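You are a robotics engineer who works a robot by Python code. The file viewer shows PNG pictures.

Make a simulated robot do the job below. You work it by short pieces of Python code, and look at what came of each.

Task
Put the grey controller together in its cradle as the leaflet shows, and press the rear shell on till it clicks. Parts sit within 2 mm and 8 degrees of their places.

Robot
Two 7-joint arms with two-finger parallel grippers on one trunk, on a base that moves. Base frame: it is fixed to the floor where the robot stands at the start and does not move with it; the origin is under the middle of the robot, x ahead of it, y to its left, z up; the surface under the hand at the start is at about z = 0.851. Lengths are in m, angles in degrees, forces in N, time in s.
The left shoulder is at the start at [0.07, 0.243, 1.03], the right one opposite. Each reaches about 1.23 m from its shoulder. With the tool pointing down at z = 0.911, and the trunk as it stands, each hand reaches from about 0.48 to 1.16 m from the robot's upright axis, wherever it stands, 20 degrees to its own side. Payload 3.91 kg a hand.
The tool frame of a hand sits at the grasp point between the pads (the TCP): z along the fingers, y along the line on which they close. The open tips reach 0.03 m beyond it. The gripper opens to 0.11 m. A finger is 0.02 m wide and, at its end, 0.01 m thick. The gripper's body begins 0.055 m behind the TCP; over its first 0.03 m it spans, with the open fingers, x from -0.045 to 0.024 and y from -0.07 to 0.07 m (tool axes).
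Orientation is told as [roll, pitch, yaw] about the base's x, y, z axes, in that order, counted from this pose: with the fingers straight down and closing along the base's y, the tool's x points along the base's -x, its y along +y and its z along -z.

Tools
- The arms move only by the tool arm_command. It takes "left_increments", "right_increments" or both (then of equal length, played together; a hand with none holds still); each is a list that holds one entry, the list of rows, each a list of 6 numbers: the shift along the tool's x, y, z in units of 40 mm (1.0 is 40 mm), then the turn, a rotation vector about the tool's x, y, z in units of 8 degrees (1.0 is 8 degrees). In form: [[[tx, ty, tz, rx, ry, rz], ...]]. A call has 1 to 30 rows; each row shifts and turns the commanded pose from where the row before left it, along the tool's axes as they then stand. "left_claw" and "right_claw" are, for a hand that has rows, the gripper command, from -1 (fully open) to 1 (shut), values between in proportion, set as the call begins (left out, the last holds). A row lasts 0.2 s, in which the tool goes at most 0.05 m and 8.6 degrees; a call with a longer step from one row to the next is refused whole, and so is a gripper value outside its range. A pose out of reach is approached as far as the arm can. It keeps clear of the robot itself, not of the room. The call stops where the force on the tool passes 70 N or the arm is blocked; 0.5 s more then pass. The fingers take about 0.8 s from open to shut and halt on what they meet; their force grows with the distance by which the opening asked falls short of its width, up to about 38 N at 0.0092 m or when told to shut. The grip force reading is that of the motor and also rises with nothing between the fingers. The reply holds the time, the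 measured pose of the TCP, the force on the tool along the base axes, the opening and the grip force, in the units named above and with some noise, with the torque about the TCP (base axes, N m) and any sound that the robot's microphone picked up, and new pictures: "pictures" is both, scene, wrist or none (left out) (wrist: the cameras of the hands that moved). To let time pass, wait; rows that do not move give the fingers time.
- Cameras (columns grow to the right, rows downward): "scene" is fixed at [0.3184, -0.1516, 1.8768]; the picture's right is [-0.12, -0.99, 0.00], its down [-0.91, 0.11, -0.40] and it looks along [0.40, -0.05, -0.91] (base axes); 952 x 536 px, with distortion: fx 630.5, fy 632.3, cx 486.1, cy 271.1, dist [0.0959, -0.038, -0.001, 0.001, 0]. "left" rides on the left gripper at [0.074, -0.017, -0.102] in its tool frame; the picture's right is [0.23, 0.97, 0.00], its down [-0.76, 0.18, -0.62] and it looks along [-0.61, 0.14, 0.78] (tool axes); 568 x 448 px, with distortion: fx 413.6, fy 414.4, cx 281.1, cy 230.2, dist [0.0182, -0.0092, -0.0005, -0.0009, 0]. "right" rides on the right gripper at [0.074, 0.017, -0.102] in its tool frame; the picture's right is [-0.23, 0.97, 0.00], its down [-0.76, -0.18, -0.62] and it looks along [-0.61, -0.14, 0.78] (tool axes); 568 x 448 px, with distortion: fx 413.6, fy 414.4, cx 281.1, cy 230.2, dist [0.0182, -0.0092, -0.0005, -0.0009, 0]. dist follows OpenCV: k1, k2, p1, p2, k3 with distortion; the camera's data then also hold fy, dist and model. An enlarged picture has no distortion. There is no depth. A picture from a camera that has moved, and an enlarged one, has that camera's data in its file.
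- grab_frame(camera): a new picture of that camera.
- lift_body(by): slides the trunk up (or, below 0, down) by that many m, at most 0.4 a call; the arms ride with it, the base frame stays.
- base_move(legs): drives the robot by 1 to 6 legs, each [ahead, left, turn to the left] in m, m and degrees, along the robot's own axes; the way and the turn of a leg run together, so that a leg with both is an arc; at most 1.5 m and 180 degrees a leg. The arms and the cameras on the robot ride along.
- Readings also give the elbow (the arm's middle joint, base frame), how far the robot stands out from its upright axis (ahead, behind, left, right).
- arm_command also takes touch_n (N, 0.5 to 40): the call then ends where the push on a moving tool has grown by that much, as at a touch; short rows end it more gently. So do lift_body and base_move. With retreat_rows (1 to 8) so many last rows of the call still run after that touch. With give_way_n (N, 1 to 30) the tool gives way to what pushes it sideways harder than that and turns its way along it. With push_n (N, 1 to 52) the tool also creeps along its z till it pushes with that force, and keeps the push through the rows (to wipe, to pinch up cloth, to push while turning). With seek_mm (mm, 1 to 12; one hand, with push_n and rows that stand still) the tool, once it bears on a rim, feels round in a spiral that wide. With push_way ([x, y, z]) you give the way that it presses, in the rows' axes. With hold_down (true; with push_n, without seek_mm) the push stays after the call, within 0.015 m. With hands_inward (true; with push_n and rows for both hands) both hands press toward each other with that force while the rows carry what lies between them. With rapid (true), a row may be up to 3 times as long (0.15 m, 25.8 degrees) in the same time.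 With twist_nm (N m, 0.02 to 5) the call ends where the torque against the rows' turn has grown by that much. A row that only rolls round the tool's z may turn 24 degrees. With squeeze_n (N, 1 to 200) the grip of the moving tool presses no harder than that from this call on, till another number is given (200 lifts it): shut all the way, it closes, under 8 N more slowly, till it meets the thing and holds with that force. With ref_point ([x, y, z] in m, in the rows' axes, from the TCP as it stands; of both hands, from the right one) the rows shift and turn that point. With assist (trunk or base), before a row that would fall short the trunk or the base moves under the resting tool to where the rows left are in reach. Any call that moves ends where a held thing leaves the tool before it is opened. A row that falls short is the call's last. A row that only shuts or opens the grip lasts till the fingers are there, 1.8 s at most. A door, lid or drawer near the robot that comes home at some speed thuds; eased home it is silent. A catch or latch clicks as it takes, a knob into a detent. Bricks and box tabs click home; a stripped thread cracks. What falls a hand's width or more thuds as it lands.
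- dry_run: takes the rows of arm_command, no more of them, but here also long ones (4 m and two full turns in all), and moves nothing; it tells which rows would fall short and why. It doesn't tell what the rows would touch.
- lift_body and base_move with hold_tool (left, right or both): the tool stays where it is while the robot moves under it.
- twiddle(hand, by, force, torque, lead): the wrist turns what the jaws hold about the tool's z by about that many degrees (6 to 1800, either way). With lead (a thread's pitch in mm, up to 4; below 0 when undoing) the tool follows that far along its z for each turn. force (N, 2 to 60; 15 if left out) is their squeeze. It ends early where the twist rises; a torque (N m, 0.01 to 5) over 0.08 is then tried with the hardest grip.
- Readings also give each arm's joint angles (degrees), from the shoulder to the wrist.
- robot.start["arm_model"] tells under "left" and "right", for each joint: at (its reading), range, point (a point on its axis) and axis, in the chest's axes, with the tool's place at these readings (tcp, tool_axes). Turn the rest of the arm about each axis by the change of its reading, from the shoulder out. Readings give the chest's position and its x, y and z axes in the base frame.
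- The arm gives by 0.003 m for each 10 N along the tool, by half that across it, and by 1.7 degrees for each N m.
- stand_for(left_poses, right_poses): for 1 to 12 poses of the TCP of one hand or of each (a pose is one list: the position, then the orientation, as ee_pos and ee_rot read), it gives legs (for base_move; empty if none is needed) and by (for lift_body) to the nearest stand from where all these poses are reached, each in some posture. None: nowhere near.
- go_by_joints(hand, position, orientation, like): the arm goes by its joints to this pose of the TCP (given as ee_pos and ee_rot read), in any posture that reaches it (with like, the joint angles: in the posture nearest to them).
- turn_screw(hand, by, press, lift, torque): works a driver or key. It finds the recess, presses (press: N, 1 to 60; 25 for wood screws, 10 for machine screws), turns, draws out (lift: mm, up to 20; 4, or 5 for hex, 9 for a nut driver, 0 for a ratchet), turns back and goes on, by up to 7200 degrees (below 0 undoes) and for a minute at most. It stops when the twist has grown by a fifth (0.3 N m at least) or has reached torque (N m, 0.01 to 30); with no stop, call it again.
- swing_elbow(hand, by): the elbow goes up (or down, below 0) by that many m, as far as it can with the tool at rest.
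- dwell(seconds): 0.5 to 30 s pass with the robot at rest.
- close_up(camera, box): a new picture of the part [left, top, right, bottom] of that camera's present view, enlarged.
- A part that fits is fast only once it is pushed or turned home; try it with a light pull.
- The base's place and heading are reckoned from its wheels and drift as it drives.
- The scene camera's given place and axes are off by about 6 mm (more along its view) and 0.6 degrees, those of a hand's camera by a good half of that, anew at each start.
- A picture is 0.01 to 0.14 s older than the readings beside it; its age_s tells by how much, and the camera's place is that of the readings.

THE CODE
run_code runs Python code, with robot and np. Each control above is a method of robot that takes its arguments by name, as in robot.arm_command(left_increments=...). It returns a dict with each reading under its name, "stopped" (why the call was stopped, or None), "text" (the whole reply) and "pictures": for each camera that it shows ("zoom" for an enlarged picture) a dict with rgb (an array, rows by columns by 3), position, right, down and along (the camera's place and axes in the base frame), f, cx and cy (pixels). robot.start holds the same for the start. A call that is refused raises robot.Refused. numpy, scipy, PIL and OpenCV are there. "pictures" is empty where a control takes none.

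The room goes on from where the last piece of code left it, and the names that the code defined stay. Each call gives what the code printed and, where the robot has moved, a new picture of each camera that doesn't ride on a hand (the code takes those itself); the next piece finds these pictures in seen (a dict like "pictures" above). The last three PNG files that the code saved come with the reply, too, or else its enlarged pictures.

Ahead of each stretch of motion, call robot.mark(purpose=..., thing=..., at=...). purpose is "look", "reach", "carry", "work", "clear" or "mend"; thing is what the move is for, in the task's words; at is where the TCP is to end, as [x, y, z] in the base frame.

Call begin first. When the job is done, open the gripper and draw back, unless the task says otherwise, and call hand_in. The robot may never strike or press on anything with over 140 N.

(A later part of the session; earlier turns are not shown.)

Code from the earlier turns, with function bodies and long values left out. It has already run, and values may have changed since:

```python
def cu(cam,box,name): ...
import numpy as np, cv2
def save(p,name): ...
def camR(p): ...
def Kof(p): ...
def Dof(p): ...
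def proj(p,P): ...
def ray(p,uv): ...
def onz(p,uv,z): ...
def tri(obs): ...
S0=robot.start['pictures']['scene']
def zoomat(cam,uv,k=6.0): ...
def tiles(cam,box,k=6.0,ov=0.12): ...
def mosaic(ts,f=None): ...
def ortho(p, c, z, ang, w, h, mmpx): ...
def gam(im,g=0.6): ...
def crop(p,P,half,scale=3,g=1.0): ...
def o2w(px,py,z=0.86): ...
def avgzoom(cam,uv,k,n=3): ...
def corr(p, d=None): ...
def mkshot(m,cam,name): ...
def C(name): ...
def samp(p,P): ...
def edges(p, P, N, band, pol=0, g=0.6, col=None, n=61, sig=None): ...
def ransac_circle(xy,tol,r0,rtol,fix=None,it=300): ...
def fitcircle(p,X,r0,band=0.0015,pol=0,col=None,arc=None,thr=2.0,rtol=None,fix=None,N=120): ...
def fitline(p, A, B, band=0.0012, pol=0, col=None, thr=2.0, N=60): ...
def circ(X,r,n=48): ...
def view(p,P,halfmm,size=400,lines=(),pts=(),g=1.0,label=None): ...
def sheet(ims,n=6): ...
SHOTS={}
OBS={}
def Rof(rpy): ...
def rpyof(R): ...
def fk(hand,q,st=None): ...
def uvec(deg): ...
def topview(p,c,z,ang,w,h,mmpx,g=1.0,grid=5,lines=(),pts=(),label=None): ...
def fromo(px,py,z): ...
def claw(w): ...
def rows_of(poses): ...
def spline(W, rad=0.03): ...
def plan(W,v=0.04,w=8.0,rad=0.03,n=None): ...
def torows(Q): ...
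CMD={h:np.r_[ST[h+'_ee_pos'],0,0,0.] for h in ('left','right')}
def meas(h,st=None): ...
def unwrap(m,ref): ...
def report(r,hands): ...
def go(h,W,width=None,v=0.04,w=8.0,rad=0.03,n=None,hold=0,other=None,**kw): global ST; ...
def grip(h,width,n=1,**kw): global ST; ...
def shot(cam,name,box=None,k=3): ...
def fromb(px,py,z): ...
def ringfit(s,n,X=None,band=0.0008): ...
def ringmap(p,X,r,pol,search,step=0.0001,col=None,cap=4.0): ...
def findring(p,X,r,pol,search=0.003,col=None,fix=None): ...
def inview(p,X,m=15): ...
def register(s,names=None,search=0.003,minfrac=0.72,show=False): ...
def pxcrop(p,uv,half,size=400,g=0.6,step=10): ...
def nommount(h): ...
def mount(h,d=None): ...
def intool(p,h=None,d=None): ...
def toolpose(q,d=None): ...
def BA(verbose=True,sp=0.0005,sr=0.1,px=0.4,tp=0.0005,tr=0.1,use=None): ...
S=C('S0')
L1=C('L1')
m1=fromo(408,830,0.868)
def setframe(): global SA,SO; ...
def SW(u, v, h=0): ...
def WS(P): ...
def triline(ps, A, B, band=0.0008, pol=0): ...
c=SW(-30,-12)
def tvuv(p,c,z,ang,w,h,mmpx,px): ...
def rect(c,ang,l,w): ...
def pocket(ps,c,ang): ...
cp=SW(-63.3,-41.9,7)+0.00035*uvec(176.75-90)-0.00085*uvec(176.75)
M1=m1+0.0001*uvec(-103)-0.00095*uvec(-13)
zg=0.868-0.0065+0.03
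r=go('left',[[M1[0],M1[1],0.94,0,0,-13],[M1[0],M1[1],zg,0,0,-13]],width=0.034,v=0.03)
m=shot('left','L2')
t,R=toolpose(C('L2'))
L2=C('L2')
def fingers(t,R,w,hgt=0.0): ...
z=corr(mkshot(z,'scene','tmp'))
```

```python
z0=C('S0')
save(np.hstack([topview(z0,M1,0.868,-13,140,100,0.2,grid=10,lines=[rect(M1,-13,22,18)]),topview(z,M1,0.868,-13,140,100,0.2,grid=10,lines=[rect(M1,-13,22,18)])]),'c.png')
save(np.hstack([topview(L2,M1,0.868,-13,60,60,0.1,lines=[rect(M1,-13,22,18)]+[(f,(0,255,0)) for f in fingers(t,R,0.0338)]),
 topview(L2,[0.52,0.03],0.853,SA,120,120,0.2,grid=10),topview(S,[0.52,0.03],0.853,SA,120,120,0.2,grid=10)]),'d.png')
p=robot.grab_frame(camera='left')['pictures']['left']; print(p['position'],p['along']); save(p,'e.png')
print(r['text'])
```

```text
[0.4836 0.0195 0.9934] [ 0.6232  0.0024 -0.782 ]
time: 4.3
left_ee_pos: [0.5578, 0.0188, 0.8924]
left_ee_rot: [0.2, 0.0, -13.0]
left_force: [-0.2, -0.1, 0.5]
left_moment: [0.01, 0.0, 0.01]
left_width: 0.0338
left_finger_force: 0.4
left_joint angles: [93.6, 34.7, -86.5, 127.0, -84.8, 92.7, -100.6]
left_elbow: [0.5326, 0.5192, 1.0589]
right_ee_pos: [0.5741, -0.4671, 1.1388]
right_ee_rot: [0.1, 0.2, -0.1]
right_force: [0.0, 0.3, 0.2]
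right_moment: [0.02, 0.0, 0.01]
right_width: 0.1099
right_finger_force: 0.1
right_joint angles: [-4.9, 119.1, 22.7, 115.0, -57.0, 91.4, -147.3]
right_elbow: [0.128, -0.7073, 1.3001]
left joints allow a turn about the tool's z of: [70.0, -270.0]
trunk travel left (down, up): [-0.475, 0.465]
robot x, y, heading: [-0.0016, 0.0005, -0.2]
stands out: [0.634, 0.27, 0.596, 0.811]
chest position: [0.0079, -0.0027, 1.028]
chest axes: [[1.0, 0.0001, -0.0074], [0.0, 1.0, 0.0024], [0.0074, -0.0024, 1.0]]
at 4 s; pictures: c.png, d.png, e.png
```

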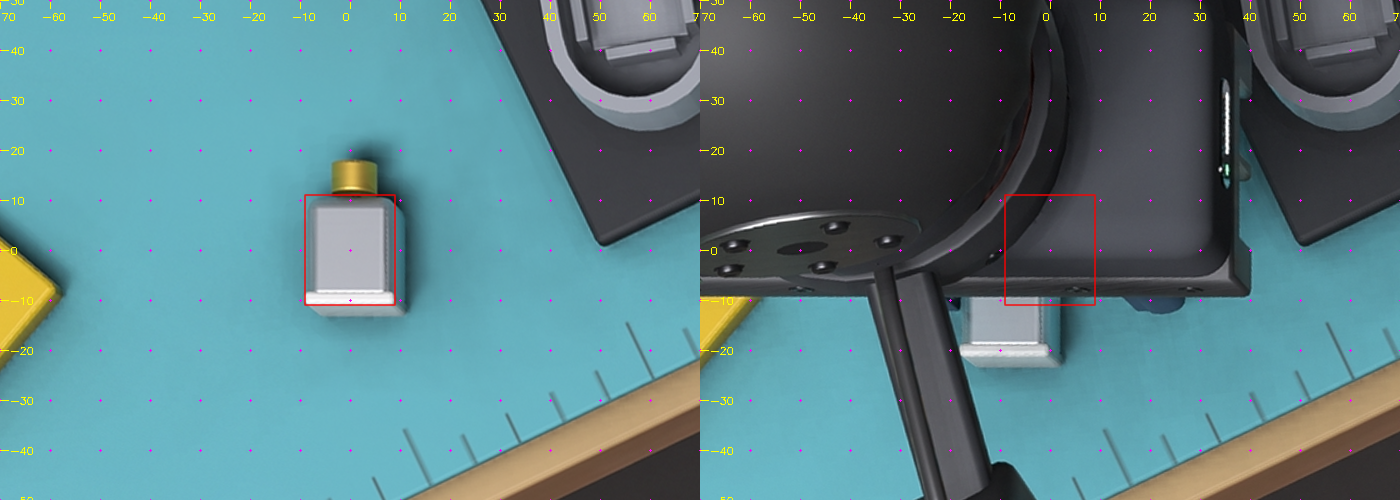

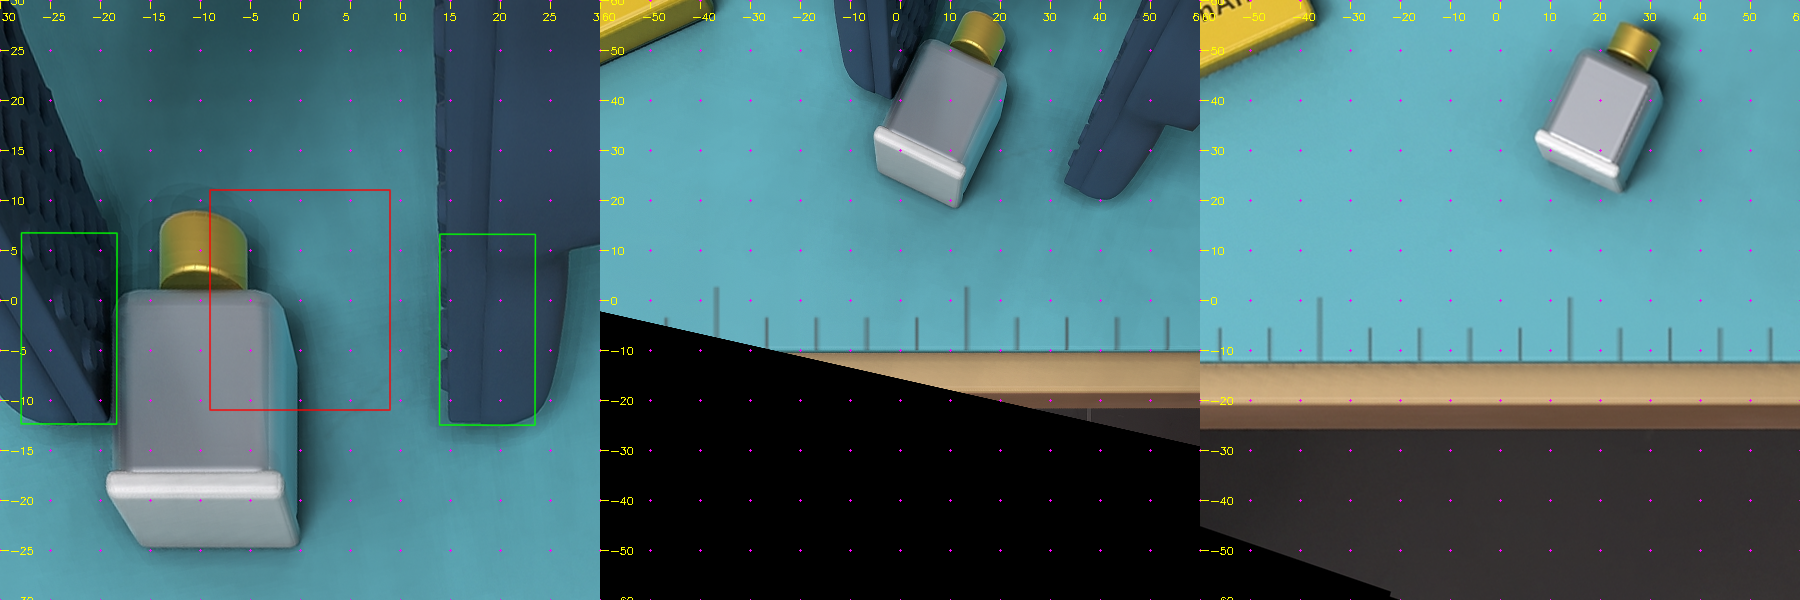

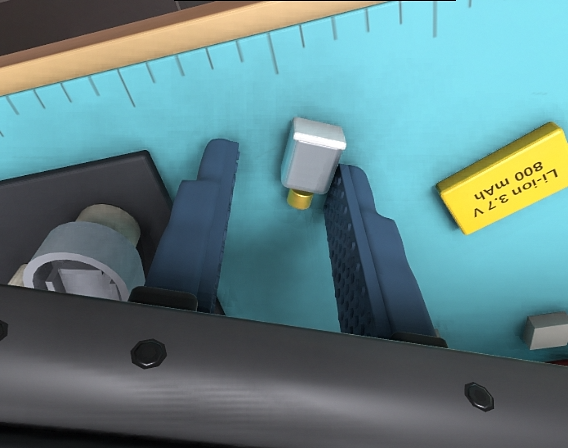

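```python
d=-0.0075*uvec(-103)-0.0091*uvec(-13)
tg=CMD['left'].copy(); tg[:3]+=d; tg[2]-=0.0003
robot.mark(purpose='mend',thing='near motor',at=[float(v) for v in tg[:3]])
r=go('left',[tg],n=3,hold=1,touch_n=6)
def tshot(h,name,k=4,box=None):
    box=box or ([170,60,420,260] if h=='left' else [148,60,398,260])
    return shot(h,name,box,k)
m=tshot('left','L3'); L3=C('L3'); t,R=toolpose(L3); print(t.round(4),rpyof(R).round(2))
save(topview(L3,t,0.868,rpyof(R)[2],60,60,0.08,lines=[rect(np.r_[t[:2],0.868],rpyof(R)[2],22,18)]+[(f,(0,255,0)) for f in fingers(t,R,r['left_width'])]),'a.png')
```

```text
4 rows
left t 5.6 pos [0.5496 0.0283 0.8916] rot [  0.2   0.  -13. ] | -cmd [-1.1  2.4  0.4] [0.2 0.  0. ] F [0.3, -0.9, 0.4] w 0.034 grip 0.0 q [93.5, 36.0, -86.9, 128.5, -85.0, 92.3, -100.4]
stopped: None ["left joints allow a turn about the tool's z of: [70.0, -270.0]"]
[0.5503 0.0284 0.8926] [  0.11   0.03 -13.08]
at 6 s; pictures: scene, a.png
```

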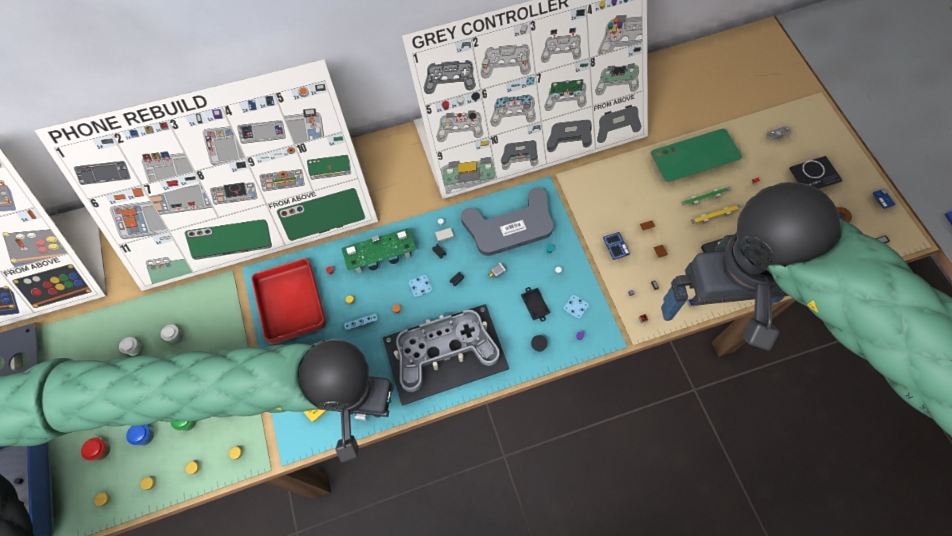

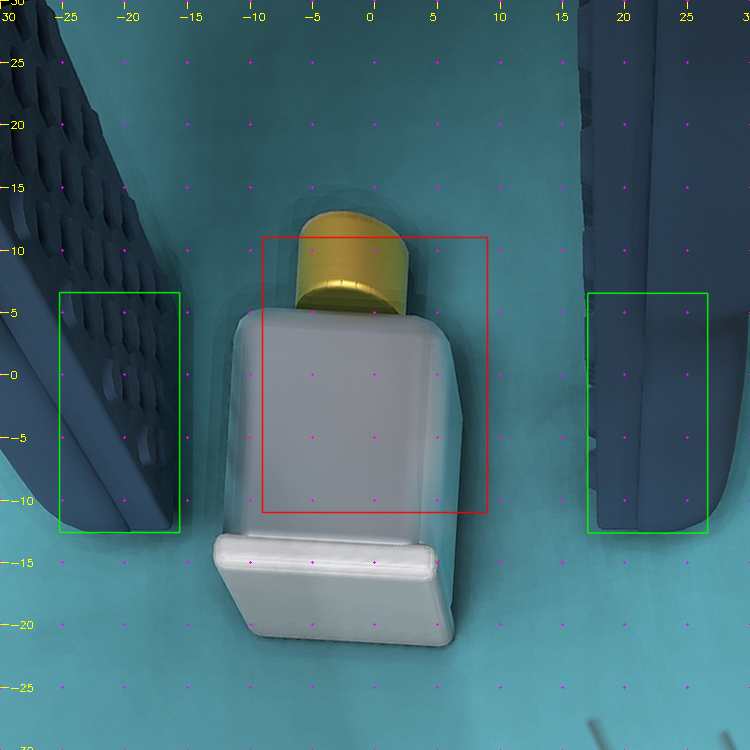

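```python
z2=corr(mkshot(zoomat('scene',proj(S0,M1)),'scene','tmp2'))
L3b=corr(shot('left','L3b'))
c0=[0.535,0.03]
save(np.vstack([np.hstack([topview(q,c0,0.853,SA,110,100,0.2,grid=10) for q in (S,z,z2)]),np.hstack([topview(q,c0,0.853,SA,110,100,0.2,grid=10) for q in (L1,L2,L3b)])]),'a.png')
print(SHOTS['L3']['nom'],SHOTS['L3b']['nom'])
```

```text
{'position': array([0.4749, 0.0283, 0.9942]), 'right': array([-0.0016,  1.    ,  0.0026]), 'down': array([ 7.821e-01, -3.000e-04,  6.232e-01]), 'along': array([ 0.6232,  0.0031, -0.7821])} {'position': array([0.4749, 0.0283, 0.9942]), 'right': array([-0.0016,  1.    ,  0.0026]), 'down': array([ 7.821e-01, -3.000e-04,  6.232e-01]), 'along': array([ 0.6232,  0.0031, -0.7821])}
at 6 s; pictures: a.png
```

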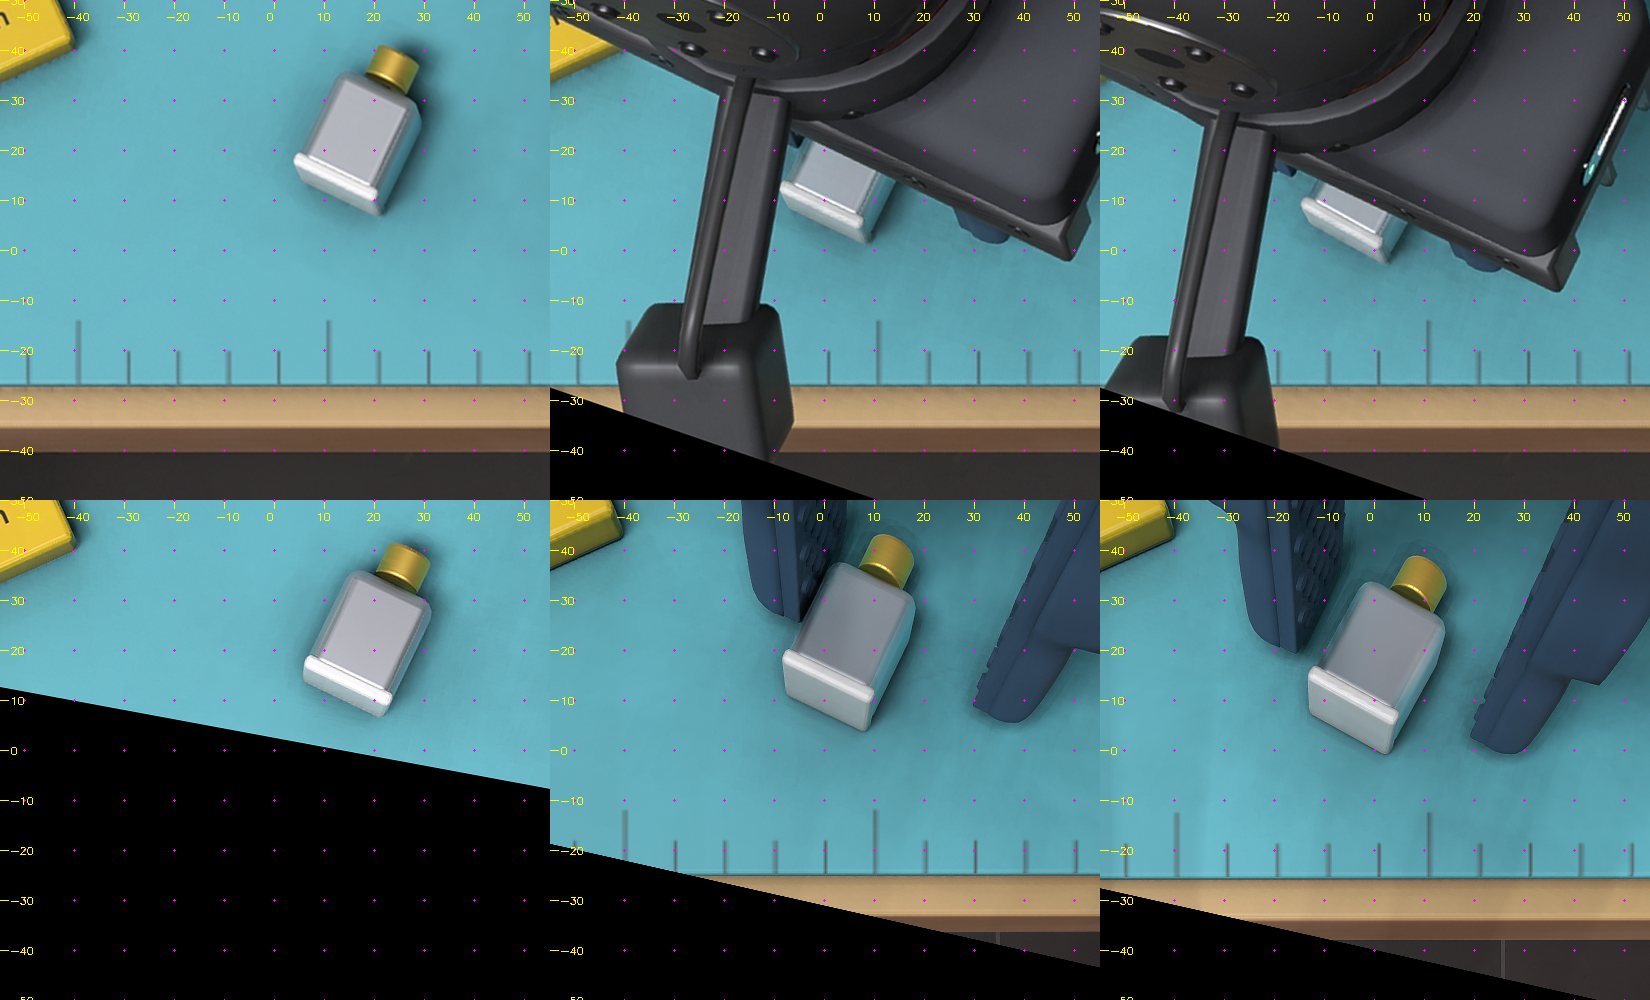

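```python
a=topview(L3,t,0.868,-13,50,50,0.1,grid=0).astype(int); b=topview(L3b,t,0.868,-13,50,50,0.1,grid=0).astype(int)
print(cv2.phaseCorrelate(a.mean(2).astype(np.float32),b.mean(2).astype(np.float32)))
d=-0.0036*uvec(-103)-0.0050*uvec(-13)
tg=CMD['left'].copy(); tg[:3]+=d; tg[5]=-15.5
robot.mark(purpose='mend',thing='near motor',at=[float(v) for v in tg[:3]])
r=go('left',[tg],n=2,hold=1,touch_n=6)
m=tshot('left','L4'); L4=C('L4'); t,R=toolpose(L4); print(t.round(4),rpyof(R).round(2))
save(topview(L4,t,0.868,rpyof(R)[2],60,60,0.08,lines=[rect(np.r_[t[:2],0.868],rpyof(R)[2],22,18)]+[(f,(0,255,0)) for f in fingers(t,R,r['left_width'])]),'a.png')
```

```text
((-0.008787877432268942, -0.056239839802344704), 0.7962831510620118)
3 rows
left t 6.4 pos [0.5448 0.0339 0.8926] rot [  0.2   0.1 -15.3] | -cmd [-1.8  3.3  1.4] [0.2 0.1 0.2] F [-0.6, -0.2, 1.3] w 0.034 grip 0.1 q [93.5, 36.4, -86.7, 129.1, -84.8, 92.5, -102.5]
stopped: None ["left joints allow a turn about the tool's z of: [70.0, -280.0]"]
[0.547  0.0315 0.8926] [ 1.100e-01  1.000e-02 -1.541e+01]
at 6 s; pictures: scene, a.png
```

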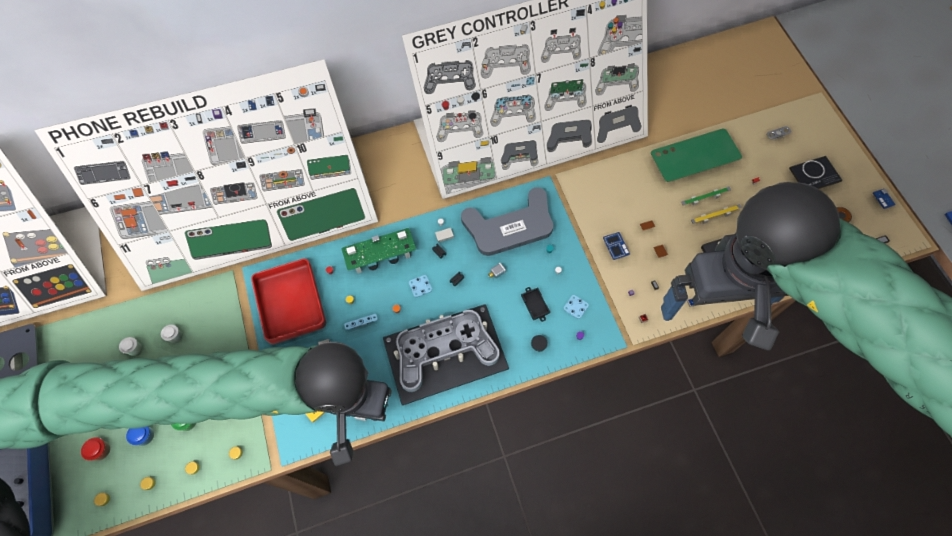

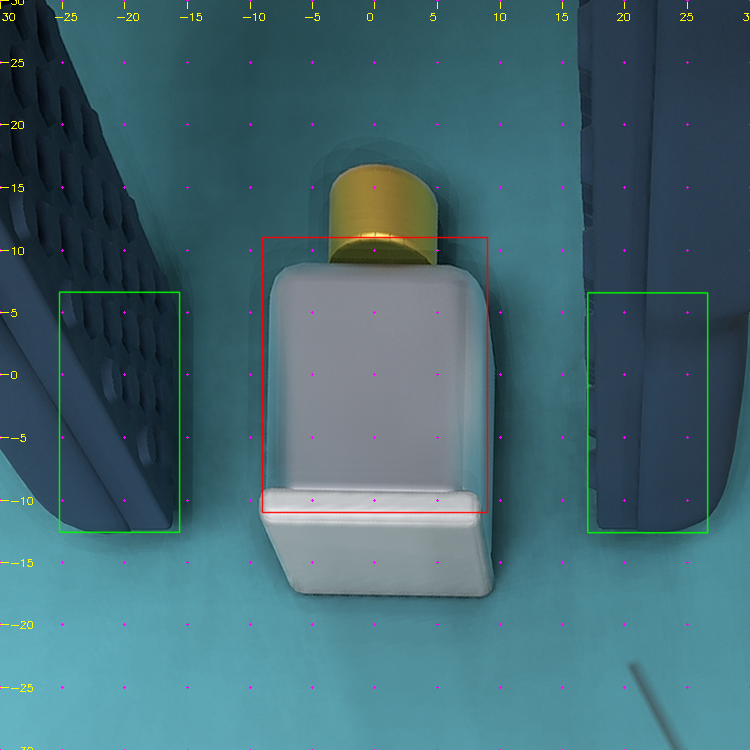

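```python
robot.mark(purpose='reach',thing='near motor',at=[float(v) for v in t])
r=grip('left',0.0,squeeze_n=15)
m=tshot('left','L5'); L5=C('L5'); t,R=toolpose(L5); print(t.round(4),rpyof(R).round(2))
save(topview(L5,t,0.868,rpyof(R)[2],60,60,0.08,lines=[rect(np.r_[t[:2],0.868],rpyof(R)[2],22,18)]+[(f,(0,255,0)) for f in fingers(t,R,r['left_width'])]),'a.png')
```

```text
left t 7.7 pos [0.5452 0.0344 0.8926] rot [  0.    0.3 -15.4] | -cmd [-1.4  3.8  1.4] [0.  0.3 0.1] F [-0.7, -0.3, 0.1] w 0.0172 grip 12.8 q [93.4, 36.6, -86.6, 129.0, -84.6, 92.5, -102.7]
stopped: None ["left joints allow a turn about the tool's z of: [70.0, -280.0]"]
[0.5471 0.0322 0.8931] [ -0.03   0.38 -15.47]
at 8 s; pictures: scene, a.png
```

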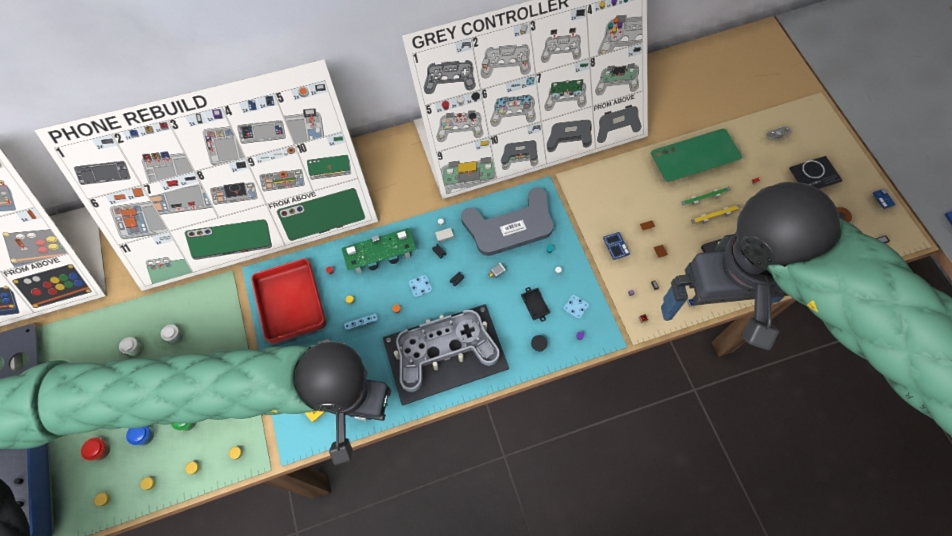

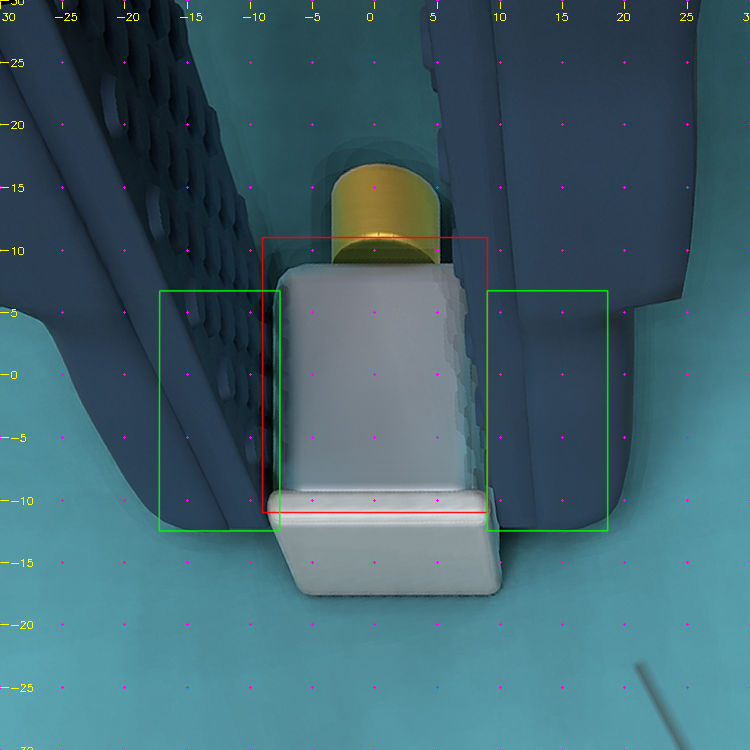

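```python
PL=SW(-63.40,-40.95,3); PLA=176.8
tg=PL+0.0009*uvec(PLA); 
c=CMD['left']
robot.mark(purpose='carry',thing='near motor to the left pocket',at=[float(tg[0]),float(tg[1]),0.927])
r=go('left',[[c[0],c[1],0.935,0,0,c[5]+10],[0.575,-0.02,0.965,0,0,90],[tg[0],tg[1],0.958,0,0,PLA-8],[tg[0],tg[1],0.949,0,0,PLA]],w=8.3,v=0.03,hold=1)
m=shot('left','L6',[100,0,500,300],k=4); save(m,'a.png')
ims=register('L6',show=True,search=0.005)
if ims: save(sheet(ims,10),'b.png')
```

```text
27 rows
left t 13.2 pos [ 0.5899 -0.0503  0.9492] rot [ -0.4  -0.2 176.9] | -cmd [-0.3  1.6  0.2] [-0.4 -0.2  0.1] F [0.0, -0.4, 0.2] w 0.0172 grip 12.2 q [109.3, 26.3, -97.1, 118.0, -74.2, 83.6, 86.7]
stopped: None ["left joints allow a turn about the tool's z of: [260.0, -130.0]"]
L6 registered 3 ['hL', 'hR', 'hB']
at 13 s; pictures: scene, a.png, b.png
```

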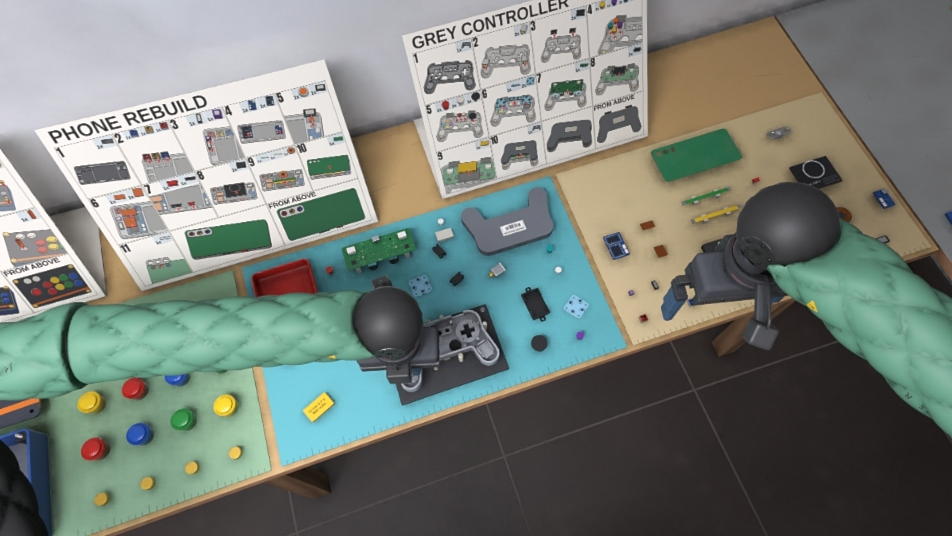

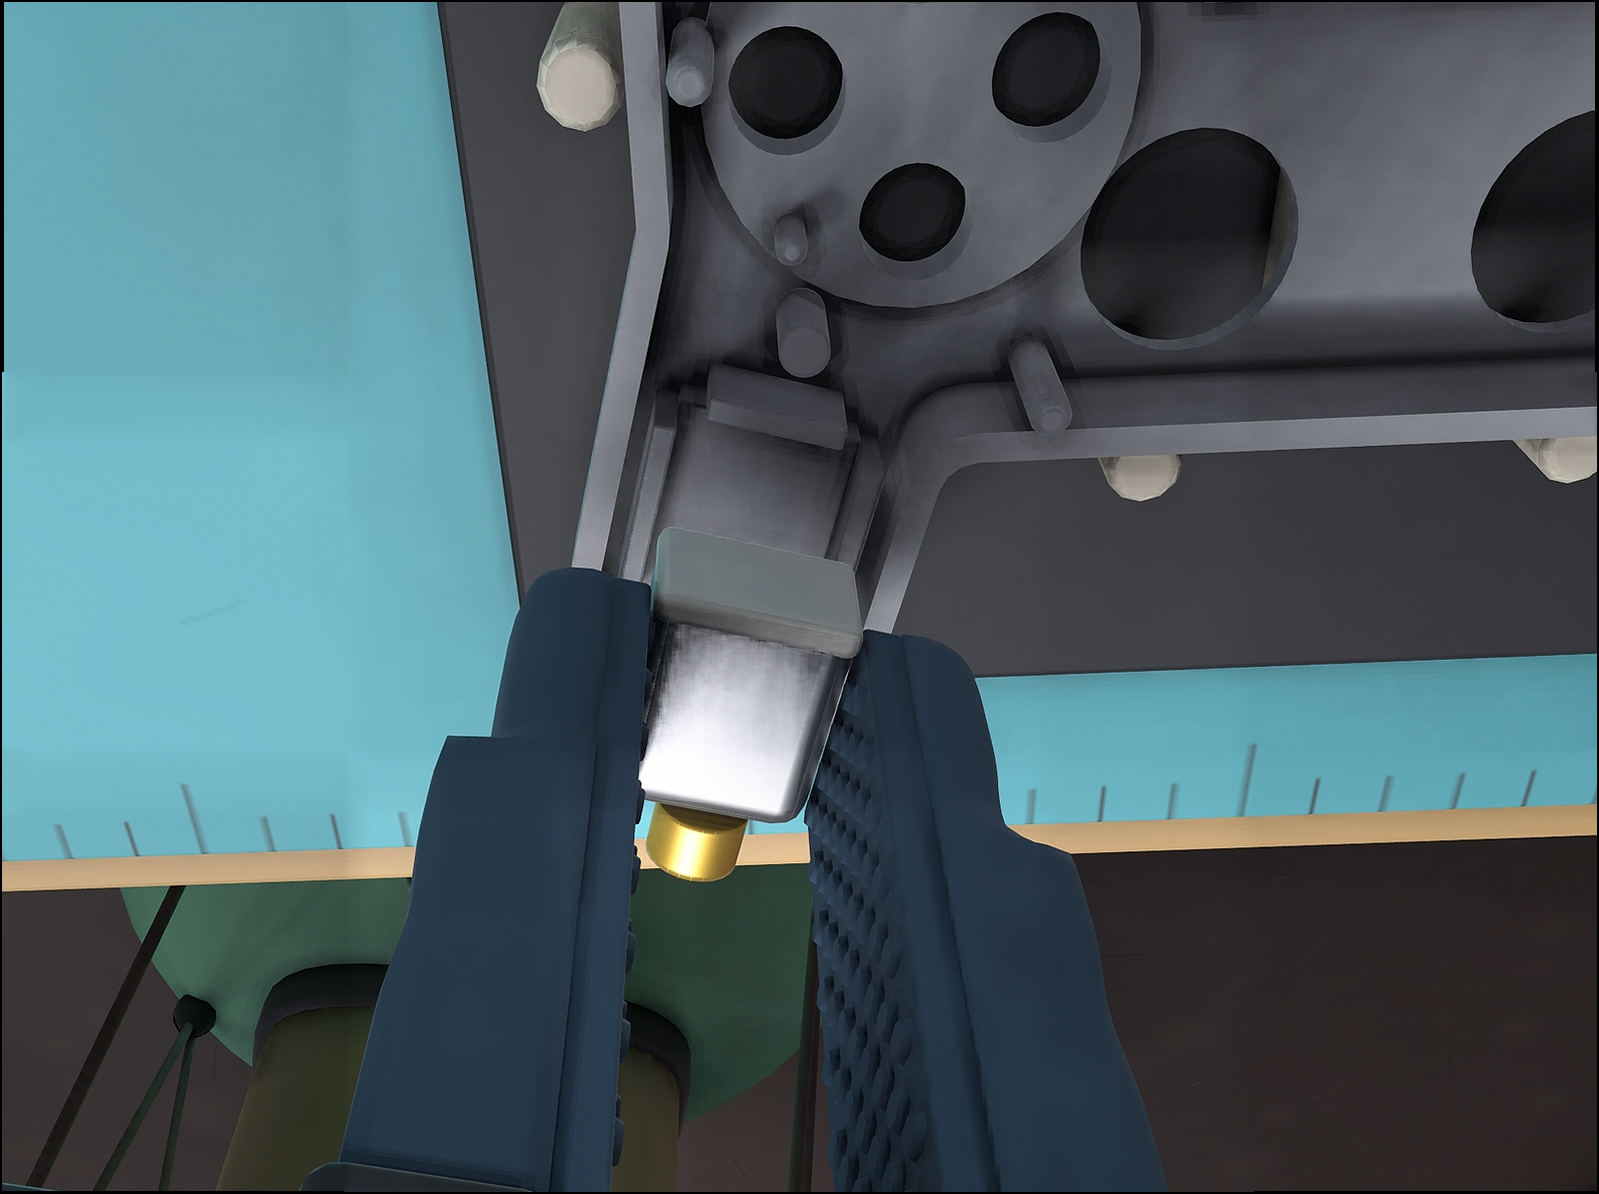

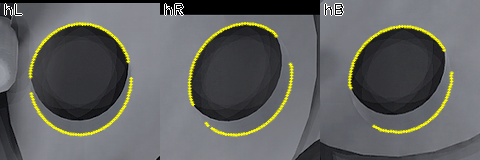

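```python
for n in ('hL','hR','hB'): OBS.pop(('L6',n),None)
S=C('S0')
save(topview(S,SW(0,-15),SO[2]+0.010,SA,180,110,0.1,grid=10),'a.png')
save(np.hstack([topview(S,SW(46,0),SO[2],SA,50,50,0.07,grid=5),topview(S,SW(0,12),SO[2],SA,60,50,0.07,grid=5)]),'b.png')
```

```text
at 13 s; pictures: a.png, b.png
```

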